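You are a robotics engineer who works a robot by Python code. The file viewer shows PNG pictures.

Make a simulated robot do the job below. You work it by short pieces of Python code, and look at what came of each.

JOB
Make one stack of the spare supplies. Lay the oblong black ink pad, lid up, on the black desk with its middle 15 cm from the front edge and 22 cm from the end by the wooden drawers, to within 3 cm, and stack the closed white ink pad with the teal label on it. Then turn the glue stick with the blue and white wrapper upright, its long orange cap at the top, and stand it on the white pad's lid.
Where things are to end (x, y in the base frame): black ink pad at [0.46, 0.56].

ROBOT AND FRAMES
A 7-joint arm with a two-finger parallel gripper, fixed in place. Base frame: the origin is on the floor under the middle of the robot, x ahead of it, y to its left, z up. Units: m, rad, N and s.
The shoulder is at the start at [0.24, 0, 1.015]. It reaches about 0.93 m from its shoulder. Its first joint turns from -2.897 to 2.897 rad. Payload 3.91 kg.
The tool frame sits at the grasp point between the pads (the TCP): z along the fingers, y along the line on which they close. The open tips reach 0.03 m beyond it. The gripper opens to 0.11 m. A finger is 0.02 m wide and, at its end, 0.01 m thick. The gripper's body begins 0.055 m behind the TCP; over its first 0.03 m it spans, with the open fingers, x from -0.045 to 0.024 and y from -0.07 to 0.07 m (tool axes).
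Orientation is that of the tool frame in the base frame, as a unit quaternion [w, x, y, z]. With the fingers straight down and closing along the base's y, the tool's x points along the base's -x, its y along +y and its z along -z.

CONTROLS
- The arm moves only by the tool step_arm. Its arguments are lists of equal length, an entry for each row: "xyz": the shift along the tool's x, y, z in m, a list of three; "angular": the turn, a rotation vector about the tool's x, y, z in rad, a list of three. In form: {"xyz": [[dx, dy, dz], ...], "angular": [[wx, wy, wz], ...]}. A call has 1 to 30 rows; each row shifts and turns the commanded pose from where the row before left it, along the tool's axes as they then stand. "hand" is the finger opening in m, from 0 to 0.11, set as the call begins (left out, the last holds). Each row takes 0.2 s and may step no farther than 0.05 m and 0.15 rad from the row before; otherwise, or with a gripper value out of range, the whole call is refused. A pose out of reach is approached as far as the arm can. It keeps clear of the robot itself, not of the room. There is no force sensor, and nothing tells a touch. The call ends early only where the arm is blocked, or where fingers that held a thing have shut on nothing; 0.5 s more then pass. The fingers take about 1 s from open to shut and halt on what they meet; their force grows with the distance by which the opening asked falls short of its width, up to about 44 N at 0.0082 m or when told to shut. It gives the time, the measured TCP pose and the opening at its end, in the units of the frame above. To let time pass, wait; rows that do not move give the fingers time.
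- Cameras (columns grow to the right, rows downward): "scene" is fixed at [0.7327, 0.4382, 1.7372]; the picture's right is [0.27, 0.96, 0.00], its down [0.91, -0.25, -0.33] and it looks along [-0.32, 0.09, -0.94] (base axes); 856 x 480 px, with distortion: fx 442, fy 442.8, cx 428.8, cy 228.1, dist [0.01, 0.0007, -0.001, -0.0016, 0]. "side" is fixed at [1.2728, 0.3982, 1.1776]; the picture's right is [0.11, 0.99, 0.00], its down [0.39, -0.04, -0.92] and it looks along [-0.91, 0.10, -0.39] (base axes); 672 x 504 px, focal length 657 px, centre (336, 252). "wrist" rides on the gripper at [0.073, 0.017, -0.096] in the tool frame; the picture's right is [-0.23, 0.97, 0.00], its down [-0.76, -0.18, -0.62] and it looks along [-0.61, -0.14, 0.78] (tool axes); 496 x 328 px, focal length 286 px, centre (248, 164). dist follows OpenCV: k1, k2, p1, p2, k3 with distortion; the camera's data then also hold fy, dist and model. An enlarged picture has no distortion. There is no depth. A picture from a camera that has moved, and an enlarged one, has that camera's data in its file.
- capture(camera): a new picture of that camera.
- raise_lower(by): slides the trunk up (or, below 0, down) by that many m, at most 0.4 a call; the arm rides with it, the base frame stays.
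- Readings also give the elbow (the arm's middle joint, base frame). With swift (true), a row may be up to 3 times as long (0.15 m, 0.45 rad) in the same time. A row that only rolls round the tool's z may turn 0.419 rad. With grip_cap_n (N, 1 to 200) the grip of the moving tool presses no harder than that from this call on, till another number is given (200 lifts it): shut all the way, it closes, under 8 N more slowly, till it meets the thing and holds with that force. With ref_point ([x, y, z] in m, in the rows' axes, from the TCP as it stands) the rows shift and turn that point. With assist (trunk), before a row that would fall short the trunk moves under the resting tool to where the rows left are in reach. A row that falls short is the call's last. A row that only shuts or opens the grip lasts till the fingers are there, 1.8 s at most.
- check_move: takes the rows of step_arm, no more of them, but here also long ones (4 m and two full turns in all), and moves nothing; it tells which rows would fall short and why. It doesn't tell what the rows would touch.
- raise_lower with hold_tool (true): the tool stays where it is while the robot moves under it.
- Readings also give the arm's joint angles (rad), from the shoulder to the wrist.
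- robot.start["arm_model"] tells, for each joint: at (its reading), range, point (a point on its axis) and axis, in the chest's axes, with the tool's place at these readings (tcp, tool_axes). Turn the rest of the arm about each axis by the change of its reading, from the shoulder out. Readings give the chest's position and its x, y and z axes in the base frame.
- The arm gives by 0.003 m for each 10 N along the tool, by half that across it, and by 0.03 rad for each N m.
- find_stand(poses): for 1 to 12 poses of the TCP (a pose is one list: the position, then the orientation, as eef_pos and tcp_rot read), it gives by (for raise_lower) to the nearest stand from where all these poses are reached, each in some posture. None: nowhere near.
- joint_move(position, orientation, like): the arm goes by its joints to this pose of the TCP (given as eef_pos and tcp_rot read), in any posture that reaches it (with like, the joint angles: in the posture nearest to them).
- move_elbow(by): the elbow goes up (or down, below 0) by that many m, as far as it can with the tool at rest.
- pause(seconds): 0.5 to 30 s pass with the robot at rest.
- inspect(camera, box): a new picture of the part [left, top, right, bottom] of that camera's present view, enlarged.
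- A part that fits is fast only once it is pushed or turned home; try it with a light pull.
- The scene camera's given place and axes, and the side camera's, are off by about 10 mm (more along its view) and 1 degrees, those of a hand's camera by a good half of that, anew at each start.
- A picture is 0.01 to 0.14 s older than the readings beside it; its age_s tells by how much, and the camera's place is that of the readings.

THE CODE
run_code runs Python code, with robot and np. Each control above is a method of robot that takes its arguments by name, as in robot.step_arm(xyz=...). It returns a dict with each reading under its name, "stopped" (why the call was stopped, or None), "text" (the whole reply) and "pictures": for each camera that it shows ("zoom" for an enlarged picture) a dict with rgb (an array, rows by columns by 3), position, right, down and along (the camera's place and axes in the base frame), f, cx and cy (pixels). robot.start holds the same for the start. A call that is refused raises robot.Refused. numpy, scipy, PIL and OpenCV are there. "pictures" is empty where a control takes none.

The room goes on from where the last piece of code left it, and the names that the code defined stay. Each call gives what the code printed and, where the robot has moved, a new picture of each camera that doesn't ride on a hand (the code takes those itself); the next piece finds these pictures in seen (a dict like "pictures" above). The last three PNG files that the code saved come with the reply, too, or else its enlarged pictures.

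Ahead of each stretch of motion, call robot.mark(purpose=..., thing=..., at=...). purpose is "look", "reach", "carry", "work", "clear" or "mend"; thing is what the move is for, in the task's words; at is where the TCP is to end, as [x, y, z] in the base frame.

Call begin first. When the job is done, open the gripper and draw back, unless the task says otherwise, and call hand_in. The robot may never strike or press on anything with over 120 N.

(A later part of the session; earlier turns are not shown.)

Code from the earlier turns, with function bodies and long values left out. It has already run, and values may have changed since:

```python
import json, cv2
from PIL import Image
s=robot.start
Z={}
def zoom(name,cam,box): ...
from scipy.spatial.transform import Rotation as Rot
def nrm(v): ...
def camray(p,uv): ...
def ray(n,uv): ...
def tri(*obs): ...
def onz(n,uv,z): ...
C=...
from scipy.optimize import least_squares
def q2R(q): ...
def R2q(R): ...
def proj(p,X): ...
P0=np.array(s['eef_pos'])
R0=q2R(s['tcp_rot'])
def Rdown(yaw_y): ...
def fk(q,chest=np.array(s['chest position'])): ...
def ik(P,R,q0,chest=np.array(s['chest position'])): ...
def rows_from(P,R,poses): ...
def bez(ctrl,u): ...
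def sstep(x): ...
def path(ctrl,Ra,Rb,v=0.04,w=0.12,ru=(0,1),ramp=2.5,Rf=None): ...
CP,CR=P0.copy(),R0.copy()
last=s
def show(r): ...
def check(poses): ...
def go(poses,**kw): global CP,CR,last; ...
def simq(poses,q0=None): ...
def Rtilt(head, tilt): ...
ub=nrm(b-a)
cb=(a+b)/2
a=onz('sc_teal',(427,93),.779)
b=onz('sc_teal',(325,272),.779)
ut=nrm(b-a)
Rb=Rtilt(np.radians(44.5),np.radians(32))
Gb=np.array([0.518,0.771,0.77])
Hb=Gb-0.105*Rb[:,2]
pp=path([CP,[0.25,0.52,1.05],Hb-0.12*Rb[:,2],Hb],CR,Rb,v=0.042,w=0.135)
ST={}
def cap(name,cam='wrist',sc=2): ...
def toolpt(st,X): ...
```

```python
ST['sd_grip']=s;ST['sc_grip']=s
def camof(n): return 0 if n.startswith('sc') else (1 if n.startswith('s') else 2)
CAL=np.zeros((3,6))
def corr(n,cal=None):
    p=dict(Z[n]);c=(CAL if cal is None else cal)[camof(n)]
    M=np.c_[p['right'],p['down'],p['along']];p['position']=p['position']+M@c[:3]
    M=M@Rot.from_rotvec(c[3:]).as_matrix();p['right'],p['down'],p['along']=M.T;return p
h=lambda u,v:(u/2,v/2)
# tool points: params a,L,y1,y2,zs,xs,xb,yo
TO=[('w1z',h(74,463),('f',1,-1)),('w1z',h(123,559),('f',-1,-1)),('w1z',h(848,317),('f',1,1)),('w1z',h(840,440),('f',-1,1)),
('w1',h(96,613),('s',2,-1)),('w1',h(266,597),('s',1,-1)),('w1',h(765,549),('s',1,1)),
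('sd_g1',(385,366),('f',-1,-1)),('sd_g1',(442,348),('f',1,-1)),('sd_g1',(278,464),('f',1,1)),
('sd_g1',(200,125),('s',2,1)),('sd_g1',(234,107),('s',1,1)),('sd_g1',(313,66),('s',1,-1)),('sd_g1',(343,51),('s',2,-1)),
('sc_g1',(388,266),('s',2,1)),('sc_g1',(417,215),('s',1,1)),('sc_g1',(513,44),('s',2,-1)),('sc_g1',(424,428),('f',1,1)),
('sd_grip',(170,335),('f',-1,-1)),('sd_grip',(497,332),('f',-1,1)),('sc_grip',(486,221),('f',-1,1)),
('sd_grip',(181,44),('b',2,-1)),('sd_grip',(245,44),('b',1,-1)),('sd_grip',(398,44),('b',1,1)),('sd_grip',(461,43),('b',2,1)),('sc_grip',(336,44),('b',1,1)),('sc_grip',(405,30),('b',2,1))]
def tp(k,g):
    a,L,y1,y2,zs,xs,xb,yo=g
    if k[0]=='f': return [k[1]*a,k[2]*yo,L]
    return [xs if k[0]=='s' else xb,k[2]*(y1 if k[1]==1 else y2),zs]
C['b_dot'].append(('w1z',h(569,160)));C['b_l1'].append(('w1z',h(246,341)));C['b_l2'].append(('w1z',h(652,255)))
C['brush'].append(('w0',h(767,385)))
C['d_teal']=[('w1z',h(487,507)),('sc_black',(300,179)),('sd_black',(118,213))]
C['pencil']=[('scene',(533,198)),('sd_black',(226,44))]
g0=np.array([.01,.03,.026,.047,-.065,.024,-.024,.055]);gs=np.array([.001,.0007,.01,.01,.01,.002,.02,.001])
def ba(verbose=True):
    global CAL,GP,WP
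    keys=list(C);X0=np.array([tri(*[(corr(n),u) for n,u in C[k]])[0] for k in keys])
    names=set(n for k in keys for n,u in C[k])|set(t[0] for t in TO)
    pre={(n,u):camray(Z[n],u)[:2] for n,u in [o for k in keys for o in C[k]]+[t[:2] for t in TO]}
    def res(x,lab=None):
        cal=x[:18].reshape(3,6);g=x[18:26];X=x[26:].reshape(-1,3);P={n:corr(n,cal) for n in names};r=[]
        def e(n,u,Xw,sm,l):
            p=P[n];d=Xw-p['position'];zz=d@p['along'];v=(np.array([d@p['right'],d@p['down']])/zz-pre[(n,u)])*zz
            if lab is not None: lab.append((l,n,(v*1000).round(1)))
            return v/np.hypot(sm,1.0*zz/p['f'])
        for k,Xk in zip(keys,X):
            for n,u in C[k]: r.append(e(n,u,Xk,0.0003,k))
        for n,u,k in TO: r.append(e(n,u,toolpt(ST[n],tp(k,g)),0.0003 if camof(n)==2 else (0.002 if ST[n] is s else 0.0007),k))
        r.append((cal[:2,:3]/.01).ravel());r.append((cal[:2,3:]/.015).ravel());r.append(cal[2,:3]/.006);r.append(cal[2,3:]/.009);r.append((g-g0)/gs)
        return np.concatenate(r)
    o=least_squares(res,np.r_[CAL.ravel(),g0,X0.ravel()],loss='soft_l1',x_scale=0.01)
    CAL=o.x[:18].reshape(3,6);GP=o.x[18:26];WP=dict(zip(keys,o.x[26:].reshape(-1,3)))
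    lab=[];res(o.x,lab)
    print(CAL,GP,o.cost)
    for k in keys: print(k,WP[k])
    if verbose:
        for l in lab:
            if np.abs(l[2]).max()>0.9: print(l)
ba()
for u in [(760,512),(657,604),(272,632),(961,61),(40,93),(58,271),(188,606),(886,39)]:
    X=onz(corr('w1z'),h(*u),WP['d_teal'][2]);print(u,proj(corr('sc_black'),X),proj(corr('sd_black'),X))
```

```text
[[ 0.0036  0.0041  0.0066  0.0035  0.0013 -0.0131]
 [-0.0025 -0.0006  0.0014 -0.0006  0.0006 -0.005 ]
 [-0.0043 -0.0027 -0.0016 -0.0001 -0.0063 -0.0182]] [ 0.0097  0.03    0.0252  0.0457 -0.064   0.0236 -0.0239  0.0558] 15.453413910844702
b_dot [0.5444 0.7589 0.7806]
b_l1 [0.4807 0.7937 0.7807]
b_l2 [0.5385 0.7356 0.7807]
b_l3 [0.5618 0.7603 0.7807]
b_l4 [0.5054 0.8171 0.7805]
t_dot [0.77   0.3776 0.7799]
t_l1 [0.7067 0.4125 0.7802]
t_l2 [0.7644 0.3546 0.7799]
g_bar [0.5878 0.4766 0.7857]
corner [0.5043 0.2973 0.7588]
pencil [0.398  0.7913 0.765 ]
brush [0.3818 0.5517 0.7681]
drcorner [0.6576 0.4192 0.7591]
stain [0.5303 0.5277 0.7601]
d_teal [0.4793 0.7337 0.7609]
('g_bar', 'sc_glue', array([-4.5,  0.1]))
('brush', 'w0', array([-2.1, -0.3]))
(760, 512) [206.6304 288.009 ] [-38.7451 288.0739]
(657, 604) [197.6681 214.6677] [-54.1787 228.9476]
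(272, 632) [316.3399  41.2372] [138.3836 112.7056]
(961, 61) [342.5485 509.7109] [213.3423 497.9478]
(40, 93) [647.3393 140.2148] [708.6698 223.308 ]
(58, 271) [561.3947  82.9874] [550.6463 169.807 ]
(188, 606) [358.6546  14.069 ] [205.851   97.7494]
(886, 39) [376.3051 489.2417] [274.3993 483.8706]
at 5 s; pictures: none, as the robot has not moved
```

```python
del C['g_bar']
C['d2']=[('w1z',h(760,512)),('sc_black',(205,288))]
C['d3']=[('w1z',h(58,271)),('sc_black',(561,82)),('sd_black',(546,168))]
ba()
def padframe(l1,l2):
    u=nrm((l2-l1)*[1,1,0]);v=np.cross([0,0,1.],u);return (l1+l2)/2,u,v
m,ub,vb=padframe(WP['b_l1'],WP['b_l2']);print(m,np.degrees(np.arctan2(vb[1],vb[0])))
for n,uv,z in [('w1z',h(420,113),.7806),('w1z',h(460,388),.7806),('w1z',h(420,86),.778),('w1z',h(470,418),.778),('w1z',h(214,300),.778),('w1z',h(675,215),.778),('sc_black',(370,355),.761),('sc_black',(370,349),.767),('sd_black',(250,358),.7605),('sd_black',(480,316),.7605),('sc_black',(345,190),.768)]:
    d=onz(corr(n),uv,z)-m;print(n,uv,round(d@ub,4),round(d@vb,4))
def overlay(n,polys,out,sc=1):
    im=cv2.resize(Z[n]['rgb'],None,fx=sc,fy=sc,interpolation=cv2.INTER_CUBIC);im=np.ascontiguousarray((255*(im/255.)**0.7).astype(np.uint8));p=corr(n)
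    for pl,col in polys:
        pts=np.array([proj(p,X) for X in pl])*sc;cv2.polylines(im,[np.round(pts*16).astype(np.int32)],True,col,1,cv2.LINE_AA,4)
    Image.fromarray(im).save(out)
def rect(c,u,v,a,b,z,r=0.007):
    o=[]
    for k,(i,j) in enumerate([(1,1),(-1,1),(-1,-1),(1,-1)]):
        for t in np.linspace(0,np.pi/2,5)+k*np.pi/2:
            o.append(np.r_[c[:2],z]+u*(i*(a-r)+r*np.cos(t))+v*(j*(b-r)+r*np.sin(t)))
    return o
cb=m+0.0088*vb;print(cb)
pl=[(rect(cb,ub,vb,.0495,.035,.769),(255,0,0)),(rect(cb,ub,vb,.0495,.035,.7605),(0,255,0))]
overlay('sd_black',pl,'o1.png',1.5);overlay('sc_black',pl,'o2.png',1.3)
```

```text
[[ 0.0037  0.0029  0.0067  0.0023  0.0012 -0.0129]
 [-0.0039  0.0007  0.0013  0.0006  0.002  -0.0059]
 [-0.0043 -0.0028 -0.0017 -0.0006 -0.0058 -0.0184]] [ 0.0097  0.03    0.0252  0.0458 -0.064   0.0236 -0.0241  0.0558] 7.027627994623628
b_dot [0.5445 0.7589 0.7806]
b_l1 [0.4809 0.7937 0.7808]
b_l2 [0.5386 0.7356 0.7807]
b_l3 [0.5619 0.7603 0.7806]
b_l4 [0.5056 0.8171 0.7807]
t_dot [0.7701 0.3774 0.7793]
t_l1 [0.7067 0.4123 0.7796]
t_l2 [0.7645 0.3543 0.7793]
corner [0.5042 0.2972 0.7583]
pencil [0.3984 0.7914 0.7653]
brush [0.382  0.5518 0.7681]
drcorner [0.6576 0.419  0.7586]
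stain [0.5304 0.5276 0.7599]
d_teal [0.4794 0.7337 0.7609]
d2 [0.5117 0.6849 0.7601]
d3 [0.4675 0.8445 0.7616]
('brush', 'scene', array([1. , 0.4]))
('brush', 'w0', array([-2.4, -0.4]))
[0.5097 0.7647 0.7808] 44.809640712939036
w1z (210.0, 56.5) 0.002 0.0355
w1z (230.0, 194.0) 0.0005 -0.0178
w1z (210.0, 43.0) 0.0028 0.0413
w1z (235.0, 209.0) 0.0012 -0.024
w1z (107.0, 150.0) -0.0467 0.0096
w1z (337.5, 107.5) 0.0468 0.0069
sc_black (370, 355) 0.05 0.0106
sc_black (370, 349) 0.05 0.0091
sd_black (250, 358) 0.0468 0.0091
sd_black (480, 316) -0.0042 0.0408
sc_black (345, 190) -0.0012 -0.0268
[0.516  0.7709 0.7808]
at 5 s; pictures: o1.png, o2.png
```

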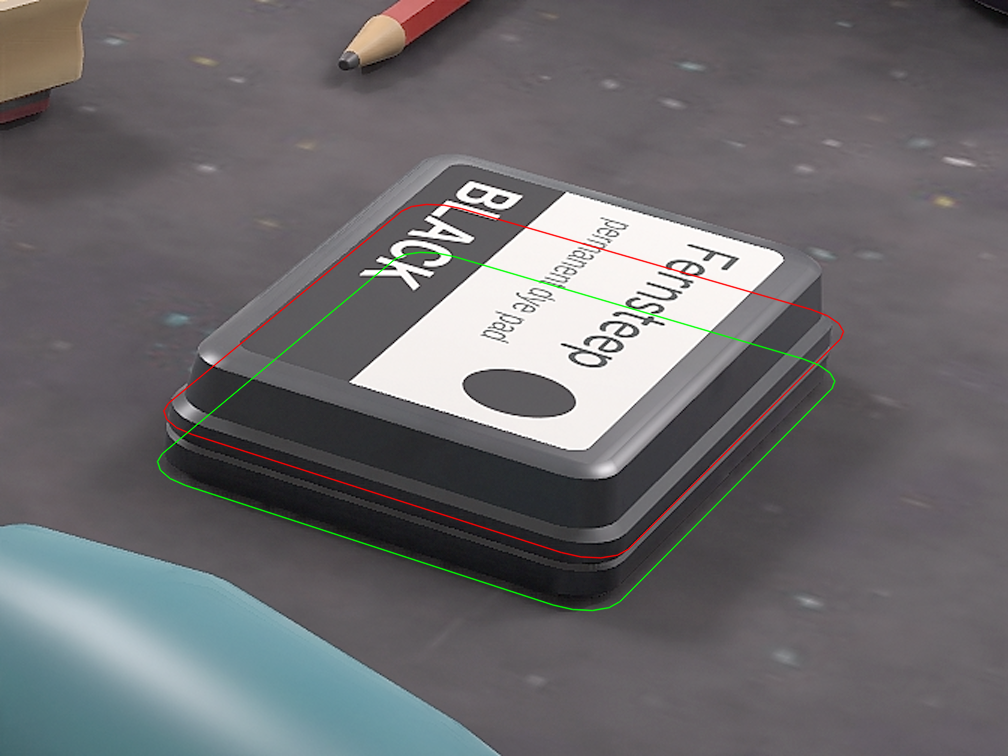

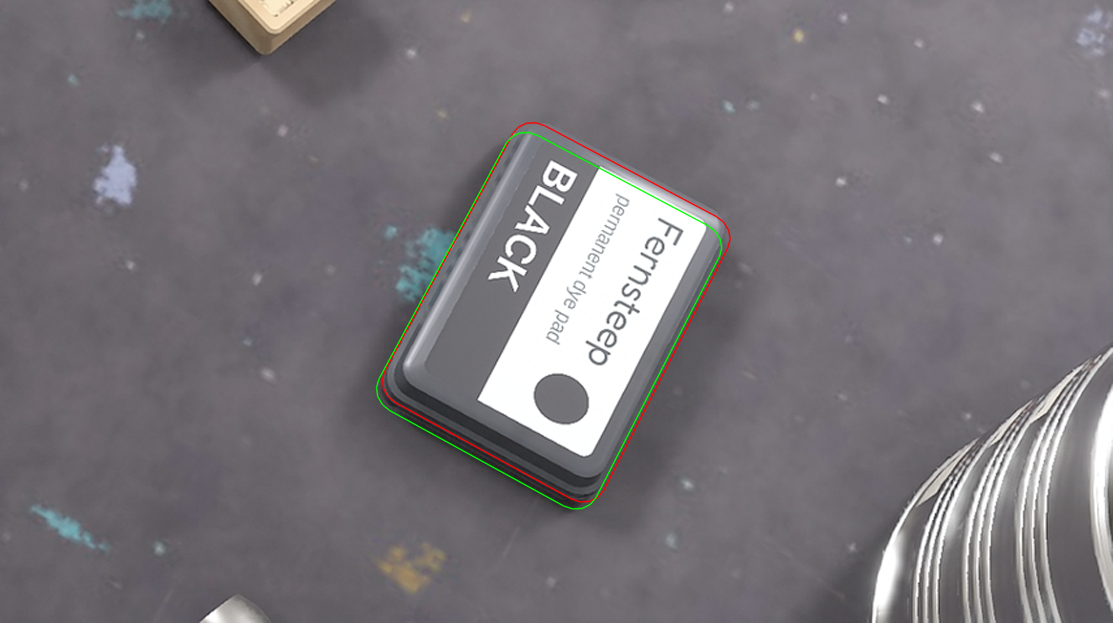

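```python
Rb=Rtilt(np.radians(44.8),np.radians(32))
Tb=np.r_[(cb-0.011*vb)[:2],0.7937]
pp=path([CP,Tb],CR,Rb,v=0.022,ramp=2)
robot.mark(purpose='reach',thing='black ink pad',at=Tb.tolist())
go(pp)
cap('w2');zoom('sd_g2','side',[480,235,608,331]);ST['sd_g2']=last
```

```text
t 6.5 pos [0.5072, 0.7629, 0.7913] err [-0.001  -0.0002 -0.0024] rot err [0.0014 0.004  0.0049] open 0.1099 stopped None
 q [-1.042, 1.524, -1.663, 0.517, -1.939, 1.103, 0.894] elbow [0.3908, 0.3295, 0.9908] chest [0.1402, 0.0005, 1.015]
sd_g2 (504, 672, 3) 3451.5 -756.0 89.2
at 6 s; pictures: scene, side, w2.png, sd_g2.png
```

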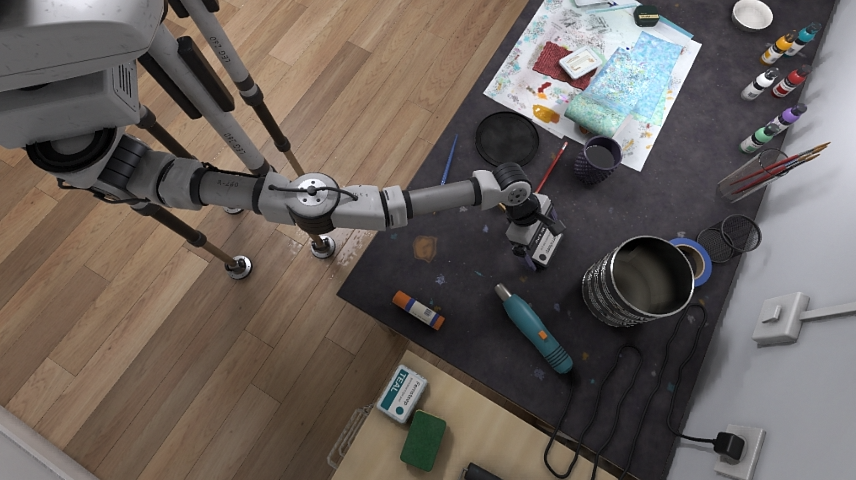

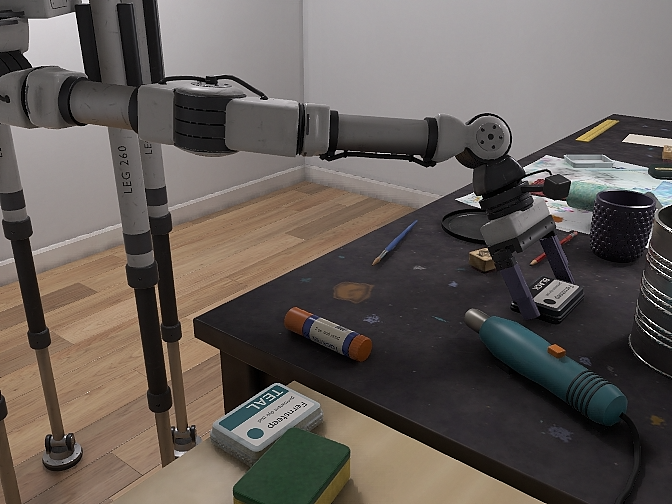

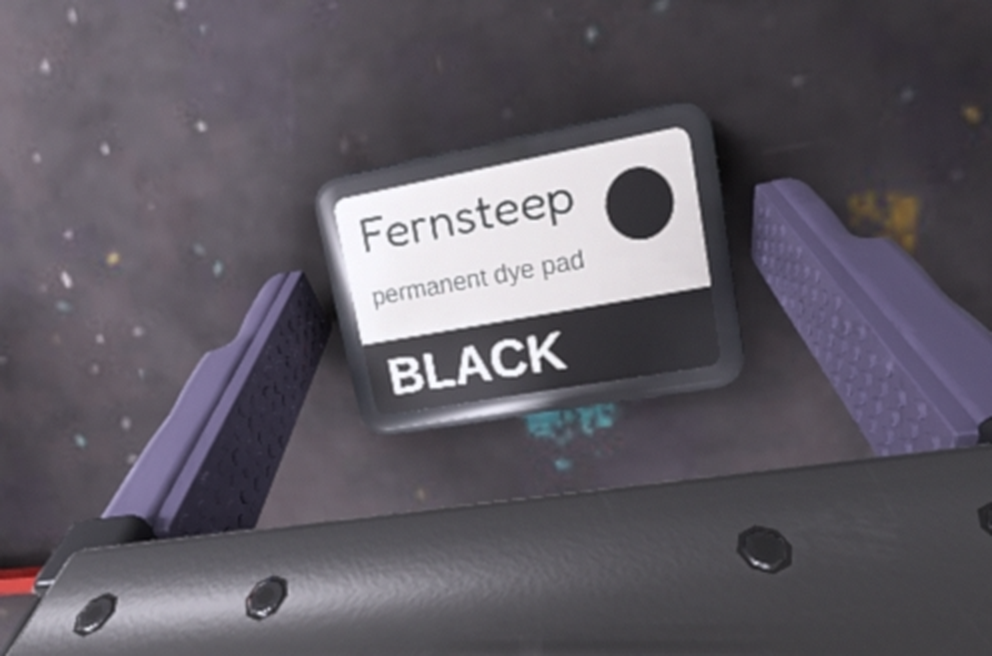

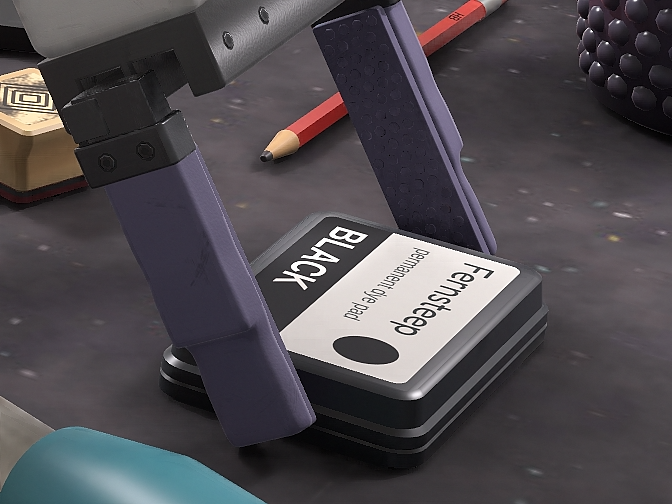

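```python
C['b_dot'].append(('w2',h(640,203)));C['b_l1'].append(('w2',h(363,345)));C['b_l2'].append(('w2',h(710,286)))
C['d_teal'].append(('w2',h(562,464)));C['d3'].append(('w2',h(218,268)))
TO+=[('sd_g2',(228,41),('s',2,1)),('sd_g2',(264,15),('s',1,1)),('sd_g2',(316,419),('f',1,1))]
go([(CP,CR)],hand=0.0,grip_cap_n=20)
cap('w3');ba()
```

```text
t 7.7 pos [0.5083, 0.7629, 0.7922] err [ 0.0001 -0.0002 -0.0015] rot err [0.0014 0.004  0.0049] open 0.0973 stopped None
 q [-1.038, 1.524, -1.662, 0.52, -1.939, 1.103, 0.892] elbow [0.3922, 0.3299, 0.9951] chest [0.1402, 0.0005, 1.015]
[[ 0.0024  0.0021  0.0061  0.0014  0.0024 -0.0125]
 [-0.0046  0.0016 -0.0001  0.001   0.0025 -0.0061]
 [-0.0042 -0.0027 -0.002   0.     -0.007  -0.0179]] [ 0.0097  0.0302  0.0253  0.0459 -0.0641  0.0235 -0.0238  0.056 ] 12.651798194454933
b_dot [0.5447 0.7592 0.78  ]
b_l1 [0.4809 0.794  0.7803]
b_l2 [0.5387 0.7359 0.7801]
b_l3 [0.5621 0.7606 0.78  ]
b_l4 [0.5057 0.8175 0.7802]
t_dot [0.7703 0.3769 0.7782]
t_l1 [0.7068 0.4119 0.7787]
t_l2 [0.7646 0.3537 0.7783]
corner [0.504  0.2967 0.7574]
pencil [0.3984 0.7917 0.7648]
brush [0.382  0.5517 0.7677]
drcorner [0.6576 0.4187 0.7576]
stain [0.5303 0.5275 0.7591]
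d_teal [0.4794 0.734  0.7603]
d2 [0.5118 0.6849 0.7599]
d3 [0.4676 0.8449 0.761 ]
('brush', 'w0', array([-2.1, -0.4]))
(('s', 1, 1), 'sd_g2', array([0.6, 1. ]))
(('f', 1, 1), 'sd_g2', array([0.9, 1.2]))
at 8 s; pictures: scene, side, w3.png
```

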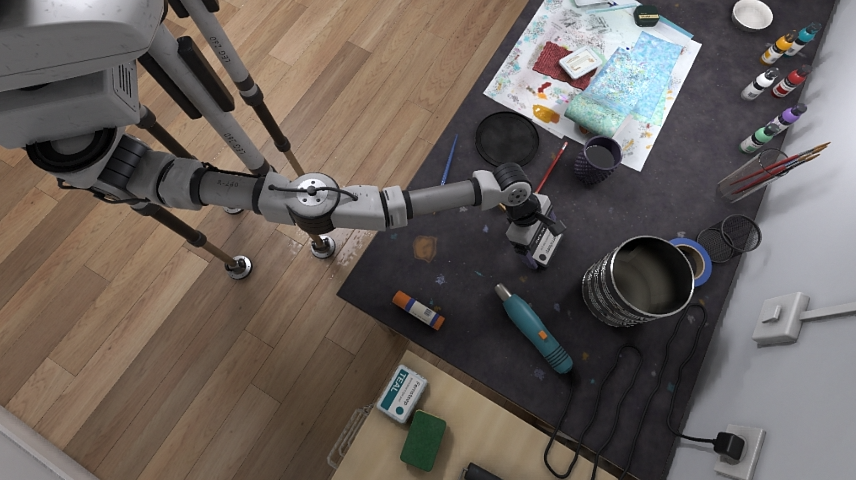

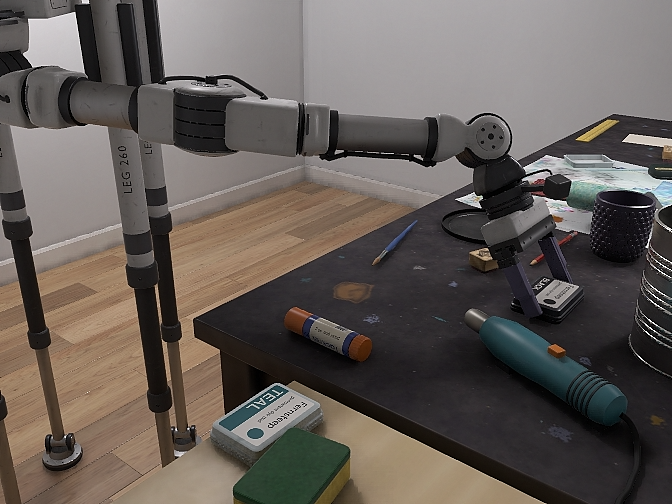

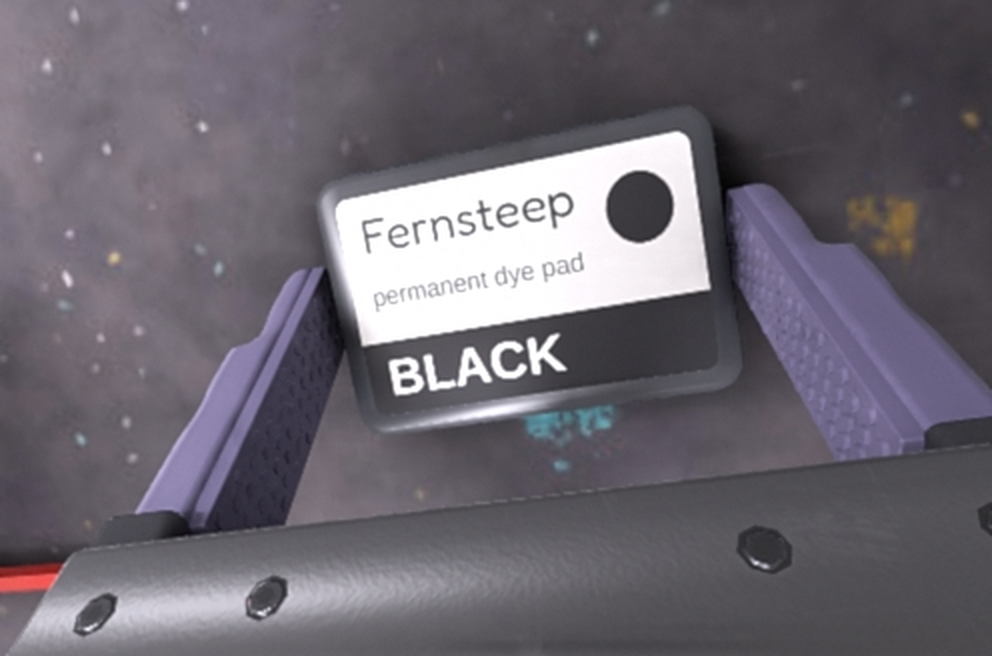

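```python
TG=np.array([0.458,0.559,0.76])
Tp=np.r_[(TG-0.011*vb)[:2],0.7922]
up=np.array([0,0,1.])
pp=path([CP,CP+[-0.003,-0.008,0.06],CP+[-0.012,-0.04,0.10],Tp+0.10*up,Tp+0.06*up,Tp+0.004*up],CR,CR,v=0.028,ramp=2.5)+[(Tp,CR)]
check(pp)
robot.mark(purpose='carry',thing='black ink pad',at=Tp.tolist())
go(pp)
cap('w4');zoom('sd_g3','side',[320,215,464,323]);ST['sd_g3']=last
```

```text
15 every row is in reach
t 11.0 pos [0.4493, 0.552, 0.7929] err [-0.0009  0.0008  0.0007] rot err [0.0014 0.004  0.0049] open 0.0972 stopped None
 q [-0.393, 1.616, -1.73, 1.827, -2.131, 1.354, 1.541] elbow [0.5557, 0.1717, 1.0245] chest [0.1402, 0.0005, 1.014]
sd_g3 (504, 672, 3) 3068.0 74.7 172.7
at 11 s; pictures: scene, side, w4.png, sd_g3.png
```

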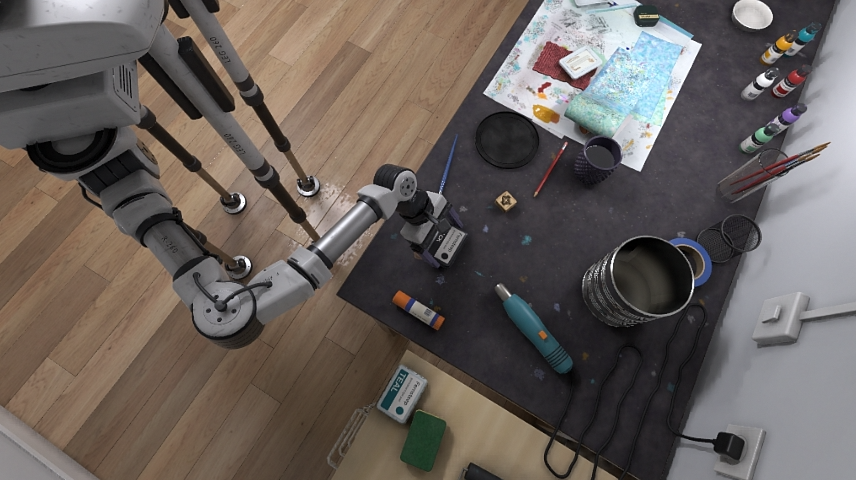

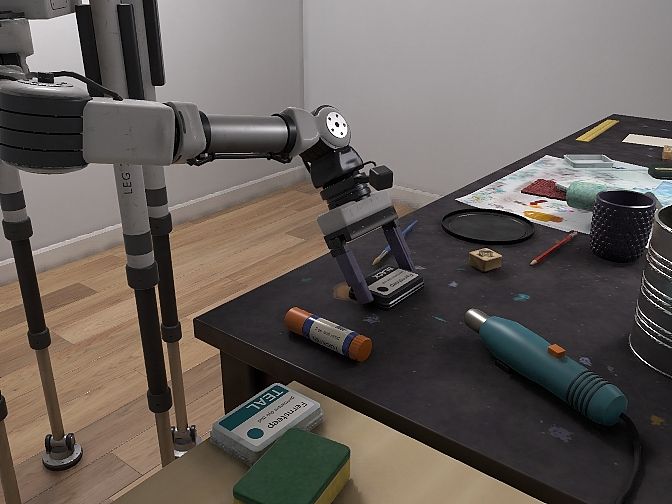

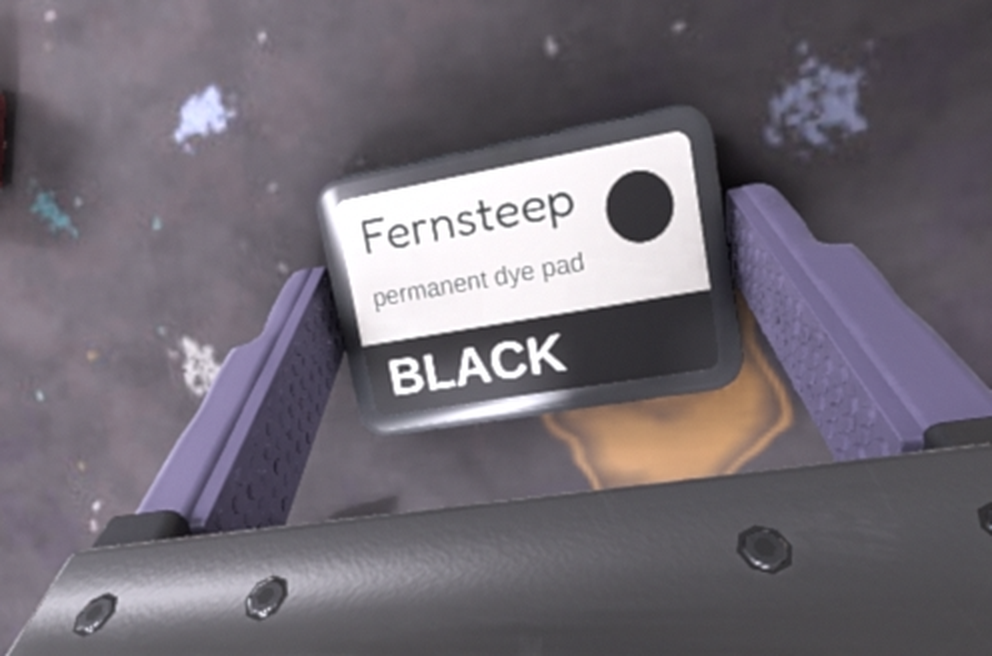

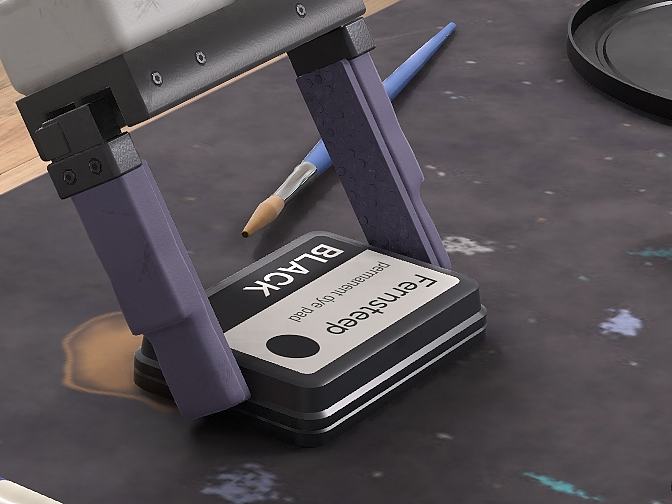

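```python
TO+=[('sd_g3',(157,78),('s',2,1)),('sd_g3',(201,57),('s',1,1)),('sd_g3',(301,10),('s',1,-1))]
C['brush']=[('scene',(433.5,215)),('sd_g3',(244,236))]
m,ut,vt=padframe(WP['t_l1'],WP['t_l2']);ct=m+0.0088*vt;print(ct,np.degrees(np.arctan2(vt[1],vt[0])))
Rt=Rtilt(np.arctan2(vt[1],vt[0]),np.radians(32))
Tt=np.r_[(ct-0.011*vt)[:2],0.793];Ht=Tt-0.065*Rt[:,2]
pp=path([CP,CP+0.07*up,CP+0.15*up,Ht-0.11*Rt[:,2],Ht-0.05*Rt[:,2],Ht],CR,Rt,v=0.04,ramp=2.5)
check(pp+[(Tt,Rt)]);simq(pp)
robot.mark(purpose='clear',thing='black ink pad',at=CP.tolist())
go([(CP,CR)],hand=0.11)
robot.mark(purpose='reach',thing='white ink pad with the teal label',at=Tt.tolist())
go(pp)
cap('w5');zoom('sd_g4','side',[130,250,370,430]);ST['sd_g4']=last
zoom('sc_g4','scene',[290,320,503,440]);ST['sc_g4']=last
```

```text
[0.742  0.389  0.7785] 44.83222052846306
15 every row is in reach
0 [0.4502 0.5512 0.7998] [-0.39  1.63 -1.72  1.83 -2.12  1.37  1.54] 0.0 [0.5595 0.1698 1.0299]
4 [0.5028 0.4972 0.8966] [-0.17  1.75 -1.54  1.95 -1.94  1.41  1.39] 0.0 [0.5833 0.0952 1.0788]
8 [0.611  0.3973 0.9132] [ 0.2   1.73 -1.47  2.03 -1.88  1.32  1.11] 0.0 [ 0.5951 -0.0355  1.0745]
12 [0.7069 0.3543 0.8544] [ 0.33  1.62 -1.57  1.89 -1.94  1.17  0.87] 0.0 [ 0.5919 -0.0819  1.0325]
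13 [0.7097 0.357  0.8481] [ 0.32  1.61 -1.58  1.88 -1.95  1.16  0.87] 0.0 [ 0.5927 -0.079   1.0291]
t 11.8 pos [0.4489, 0.5509, 0.7917] err [-0.0013 -0.0003 -0.0005] rot err [0.0014 0.004  0.0049] open 0.1102 stopped None
 q [-0.393, 1.616, -1.731, 1.827, -2.135, 1.354, 1.543] elbow [0.5593, 0.1678, 1.026] chest [0.1407, 0.0003, 1.0143]
t 15.0 pos [0.7103, 0.355, 0.8459] err [ 0.0006 -0.002  -0.0022] rot err [0.0014 0.004  0.0044] open 0.1102 stopped None
 q [0.323, 1.613, -1.583, 1.876, -1.946, 1.155, 0.86] elbow [0.5962, -0.0811, 1.029] chest [0.1407, 0.0003, 1.0143]
sd_g4 (504, 672, 3) 1840.8 576.8 5.6
sc_g4 (479, 856, 3) 1767.9 556.1 -366.5
at 15 s; pictures: scene, side, w5.png, sd_g4.png, sc_g4.png
```

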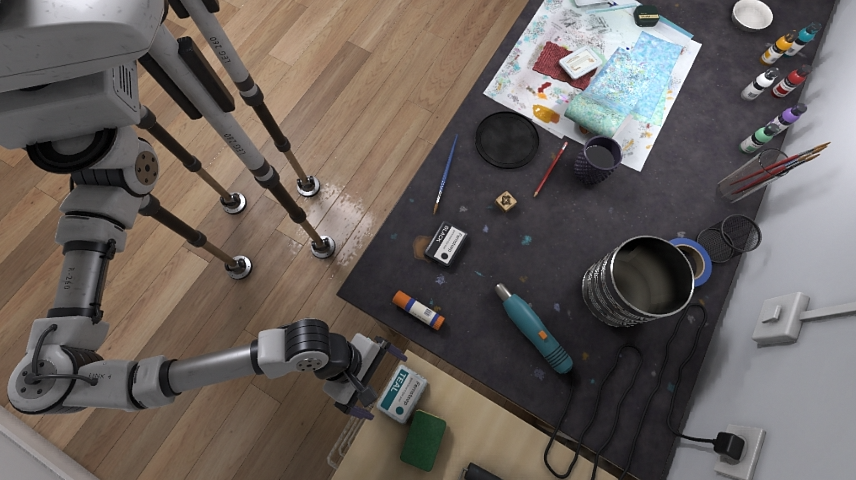

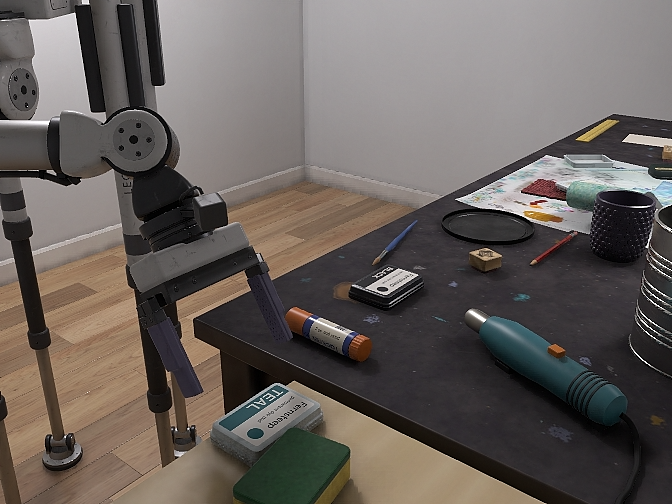

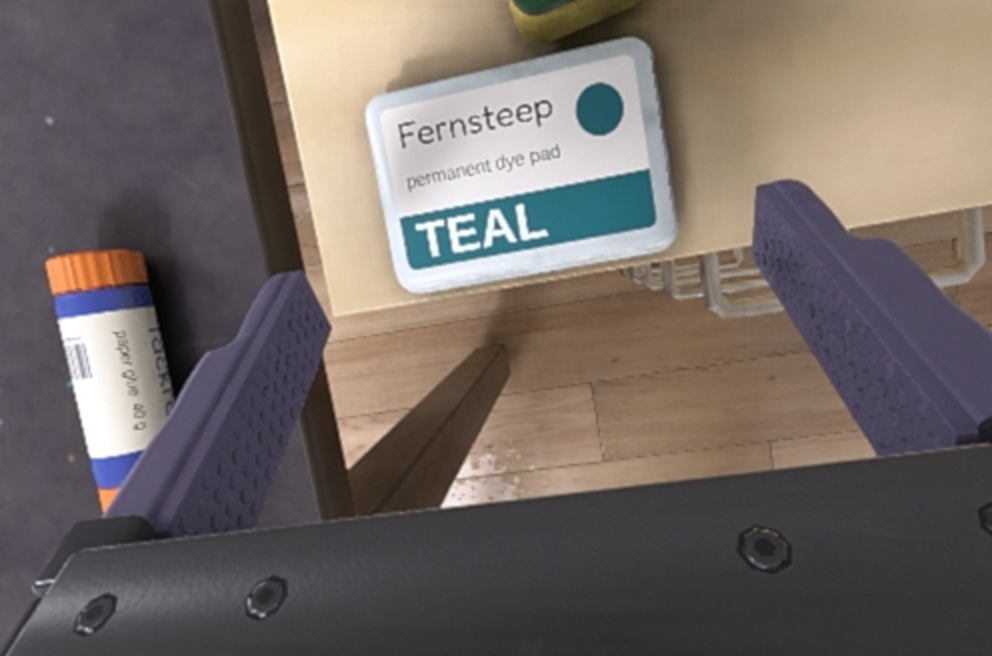

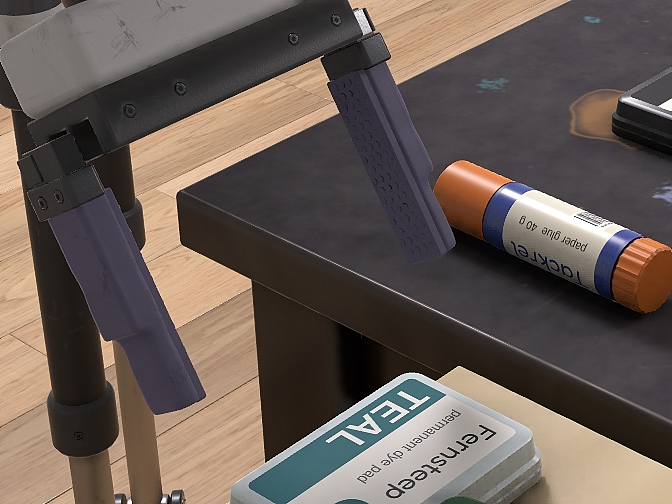

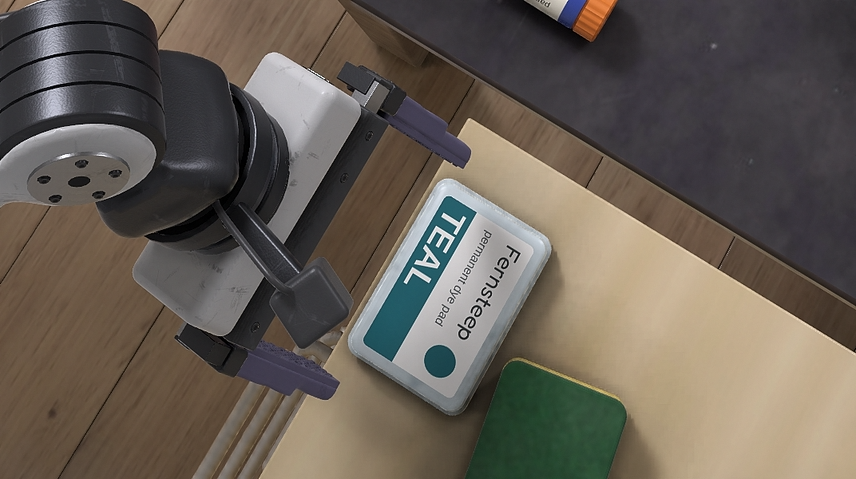

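```python
print(last['tcp_rot'],R2q(CR))
# tool orientation as the hand camera's data give it
def camM(n): return np.c_[Z[n]['right'],Z[n]['down'],Z[n]['along']]
Mt=R0.T@camM('w0');pt=R0.T@(Z['w0']['position']-P0);print(pt)
for n in ['w1','w2','w3','w4','w5']:
    R=camM(n)@Mt.T;print(n,Rot.from_matrix(R@CR.T).as_rotvec(),Z[n]['position']-R@np.array([.073,.017,-.096]),ST[n]['eef_pos'],ST[n]['tcp_rot'])
C['t_dot'].append(('w5',h(599.5,108.5)));C['t_l1'].append(('w5',h(399,218)));C['t_l2'].append(('w5',h(649,168)));C['drcorner']=[('sc_g4',(469,118)),('sd_g4',(459,366)),('w5',h(334,316))]
TO+=[('sd_g4',(130,111),('s',2,1)),('sd_g4',(181,88),('s',1,1)),('sd_g4',(293,38),('s',1,-1)),('sd_g4',(335,20),('s',2,-1)),
('sc_g4',(254,327),('s',2,1)),('sc_g4',(344,178),('s',1,-1)),('sc_g4',(369,136),('s',2,-1))]
ba()
m,ut,vt=padframe(WP['t_l1'],WP['t_l2']);ct=m+0.0088*vt;print(ct,np.degrees(np.arctan2(vt[1],vt[0])),np.linalg.norm(WP['t_l1']-WP['t_l2']))
```

```text
[-0.107, 0.888, 0.368, 0.253] [-0.10510888178831135, 0.888627655571618, 0.3665582325245238, 0.25480987989282866]
[ 0.074   0.0155 -0.0947]
w1 [ 0.0045  0.0029 -0.0062] [0.4775 0.7335 0.8563] [0.4779, 0.7316, 0.8587] [-0.106, 0.89, 0.364, 0.255]
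w2 [0.0021 0.0033 0.0014] [0.5065 0.7643 0.7895] [0.5072, 0.7629, 0.7913] [-0.107, 0.888, 0.368, 0.253]
w3 [0.0002 0.003  0.0015] [0.507  0.7638 0.7928] [0.5083, 0.7629, 0.7922] [-0.107, 0.888, 0.368, 0.253]
w4 [0.0026 0.0041 0.004 ] [0.4487 0.5526 0.7918] [0.4493, 0.552, 0.7929] [-0.107, 0.888, 0.368, 0.253]
w5 [0.0033 0.0011 0.0009] [0.7089 0.3547 0.8466] [0.7103, 0.355, 0.8459] [-0.107, 0.888, 0.368, 0.253]
[[ 0.0037  0.0034  0.0044  0.0026  0.0007 -0.013 ]
 [-0.0054  0.0027 -0.0002  0.0022  0.0033 -0.0062]
 [-0.0042 -0.0024 -0.002   0.0018 -0.007  -0.0189]] [ 0.0096  0.0302  0.0253  0.0461 -0.0641  0.0232 -0.0226  0.056 ] 21.037849409067697
b_dot [0.5447 0.7592 0.7799]
b_l1 [0.4808 0.794  0.7802]
b_l2 [0.5388 0.7358 0.78  ]
b_l3 [0.5621 0.7605 0.7799]
b_l4 [0.5056 0.8175 0.78  ]
t_dot [0.7711 0.3764 0.7784]
t_l1 [0.7072 0.4114 0.7785]
t_l2 [0.7653 0.3533 0.7783]
corner [0.5043 0.2964 0.7574]
pencil [0.3983 0.7918 0.7648]
brush [0.3811 0.5515 0.7672]
drcorner [0.6588 0.4181 0.758 ]
stain [0.5305 0.5273 0.7591]
d_teal [0.4794 0.7339 0.7602]
d2 [0.5119 0.6849 0.7595]
d3 [0.4675 0.845  0.761 ]
('t_dot', 'w5', array([-1.3, -0.1]))
('t_l1', 'w5', array([-0.4, -1.1]))
('t_l2', 'w5', array([-1.5, -0.7]))
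('drcorner', 'w5', array([-0.3, -1. ]))
(('f', -1, 1), 'sc_grip', array([1.1, 0.4]))
(('f', 1, 1), 'sd_g2', array([1., 1.]))
[0.7425 0.3886 0.7784] 44.96107497824678 0.08217483687624758
at 15 s; pictures: none, as the robot has not moved
```

```python
zoom('sc_b2','scene',[376,205,518,285]);zoom('sd_b2','side',[330,245,442,329])
Tt=np.r_[(ct-0.011*vt)[:2],0.7930]
pp=path([CP,Tt],CR,CR,v=0.022,ramp=2)
go(pp)
cap('w6');zoom('sd_g5','side',[170,330,370,480]);ST['sd_g5']=last
```

```text
sc_b2 (479, 856, 3) 2651.8 318.4 138.1
sd_b2 (504, 672, 3) 3944.5 36.0 42.0
t 16.4 pos [0.7359, 0.3801, 0.7918] err [ 0.0012 -0.0007 -0.0012] rot err [0.0014 0.004  0.0044] open 0.1102 stopped None
 q [0.241, 1.534, -1.662, 1.733, -2.023, 1.08, 0.829] elbow [0.599, -0.0506, 0.9977] chest [0.1408, 0.0003, 1.0143]
sd_g5 (504, 672, 3) 2208.9 557.8 -262.1
at 16 s; pictures: scene, side, sd_b2.png, w6.png, sd_g5.png
```

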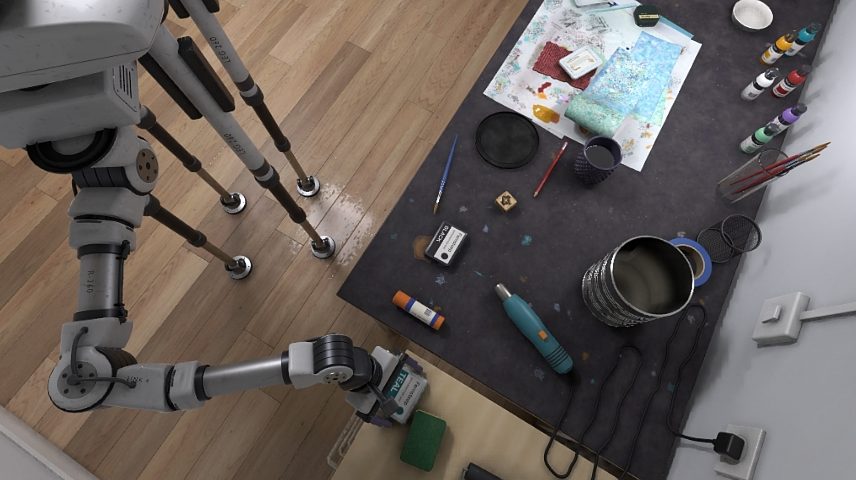

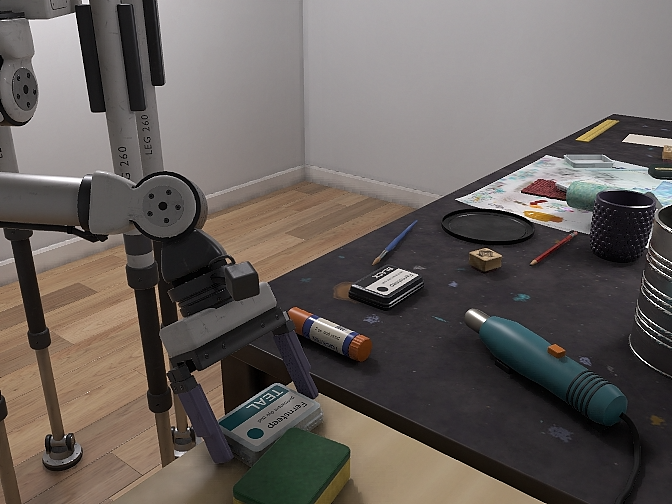

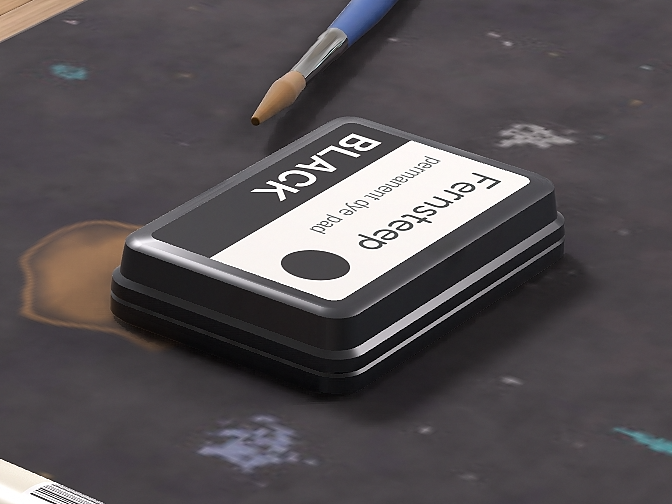

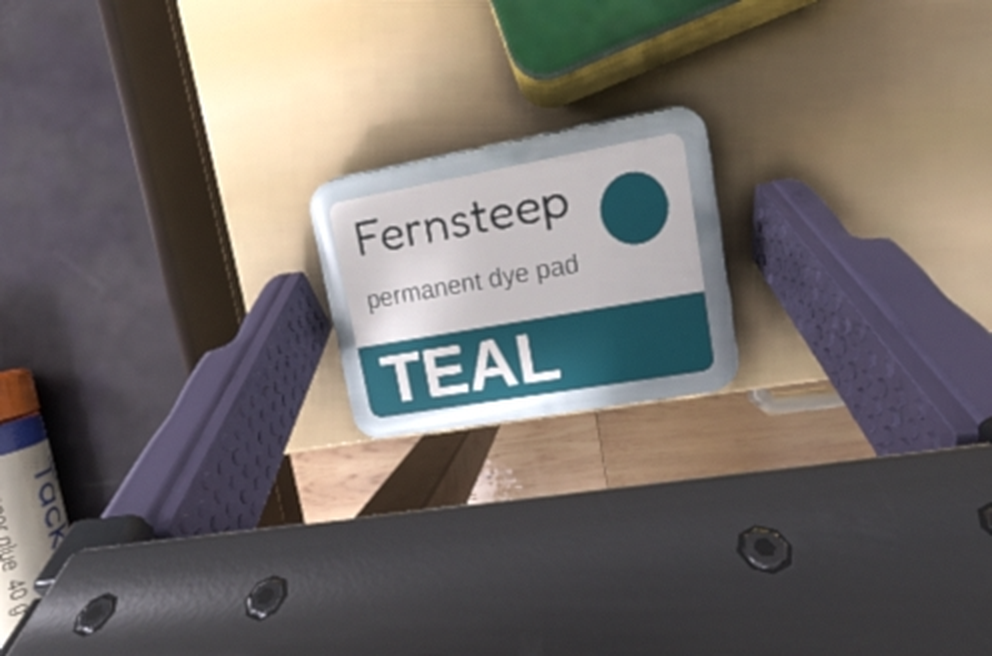

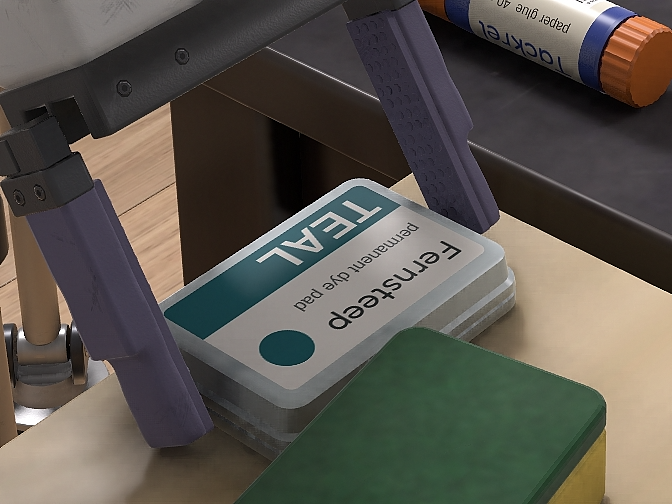

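```python
go([(CP,CR)],hand=0.0,grip_cap_n=20)
cap('w7')
Image.fromarray(Z['sc_b2']['rgb']).save('sc_b2.png')
```

```text
t 17.7 pos [0.7358, 0.3801, 0.7918] err [ 0.0011 -0.0007 -0.0012] rot err [0.0014 0.004  0.0044] open 0.0975 stopped None
 q [0.241, 1.532, -1.662, 1.735, -2.023, 1.08, 0.829] elbow [0.6004, -0.0502, 0.9982] chest [0.1407, 0.0003, 1.0143]
at 18 s; pictures: scene, side, w7.png, sc_b2.png
```

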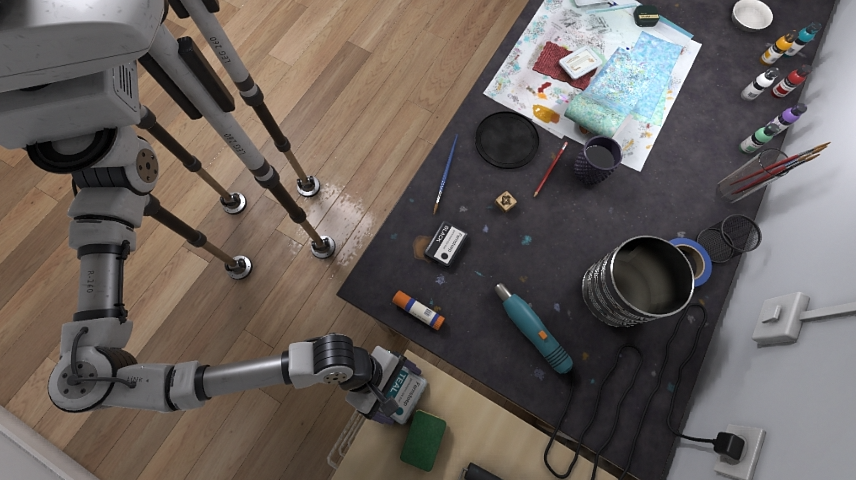

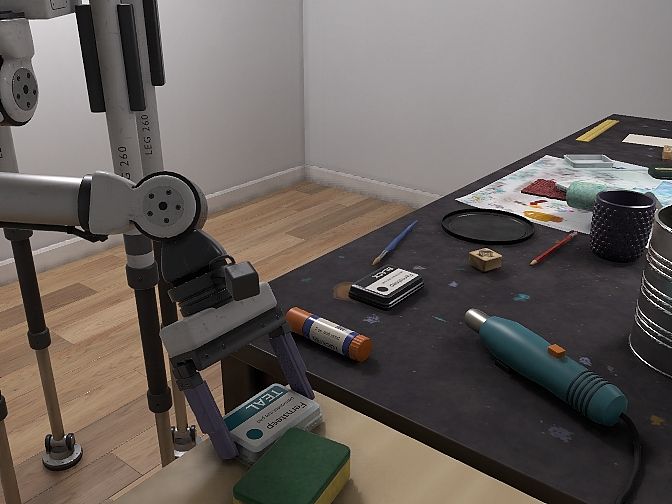

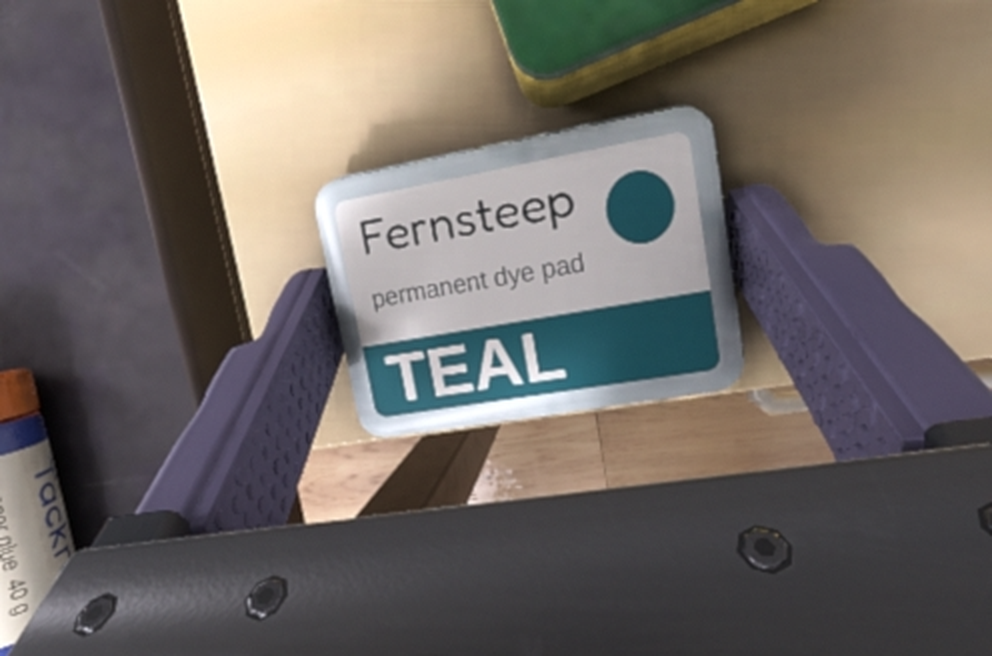

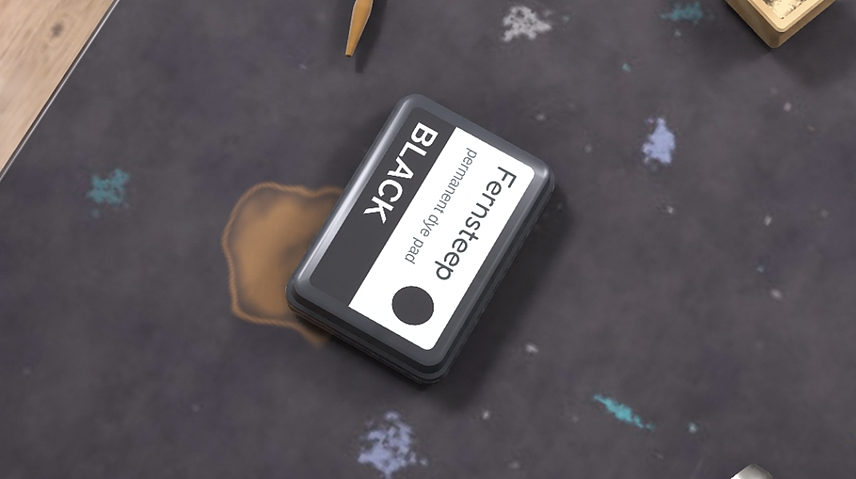

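```python
l1=tri((corr('sc_b2'),(456,126)),(corr('sd_b2'),(411,140)));l2=tri((corr('sc_b2'),(348,306)),(corr('sd_b2'),(208,258)));print(l1,l2)
m,u2,v2=padframe(l1[0],l2[0]);cb2=m+0.0088*v2;print(cb2,np.degrees(np.arctan2(v2[1],v2[0])))
assert np.linalg.norm(cb2[:2]-TG[:2])<0.003
Tq=Tp+0.0197*up
pp=path([CP,CP+0.07*up-0.008*vt,CP+0.13*up-0.01*vt,Tq+0.12*up,Tq+0.06*up,Tq+0.004*up],CR,Rb,v=0.032,ramp=2.5)+[(Tq,Rb)]
check(pp)
robot.mark(purpose='carry',thing='white ink pad with the teal label',at=Tq.tolist())
go(pp)
cap('w8');zoom('sd_g6','side',[320,210,464,318]);ST['sd_g6']=last
```

```text
(array([0.4223, 0.5827, 0.7799]), [0.0001, 0.0001]) (array([0.4805, 0.5243, 0.7796]), [0.0001, 0.0001])
[0.4576 0.5597 0.7798] 44.941212602528715
18 every row is in reach
t 21.6 pos [0.4506, 0.5506, 0.8109] err [ 0.0004 -0.0006 -0.001 ] rot err [0.0014 0.004  0.0049] open 0.0974 stopped None
 q [-0.382, 1.621, -1.684, 1.836, -2.112, 1.389, 1.518] elbow [0.5588, 0.1662, 1.0281] chest [0.1407, 0.0003, 1.0143]
sd_g6 (504, 672, 3) 3068.0 74.7 196.0
at 22 s; pictures: scene, side, w8.png, sd_g6.png
```

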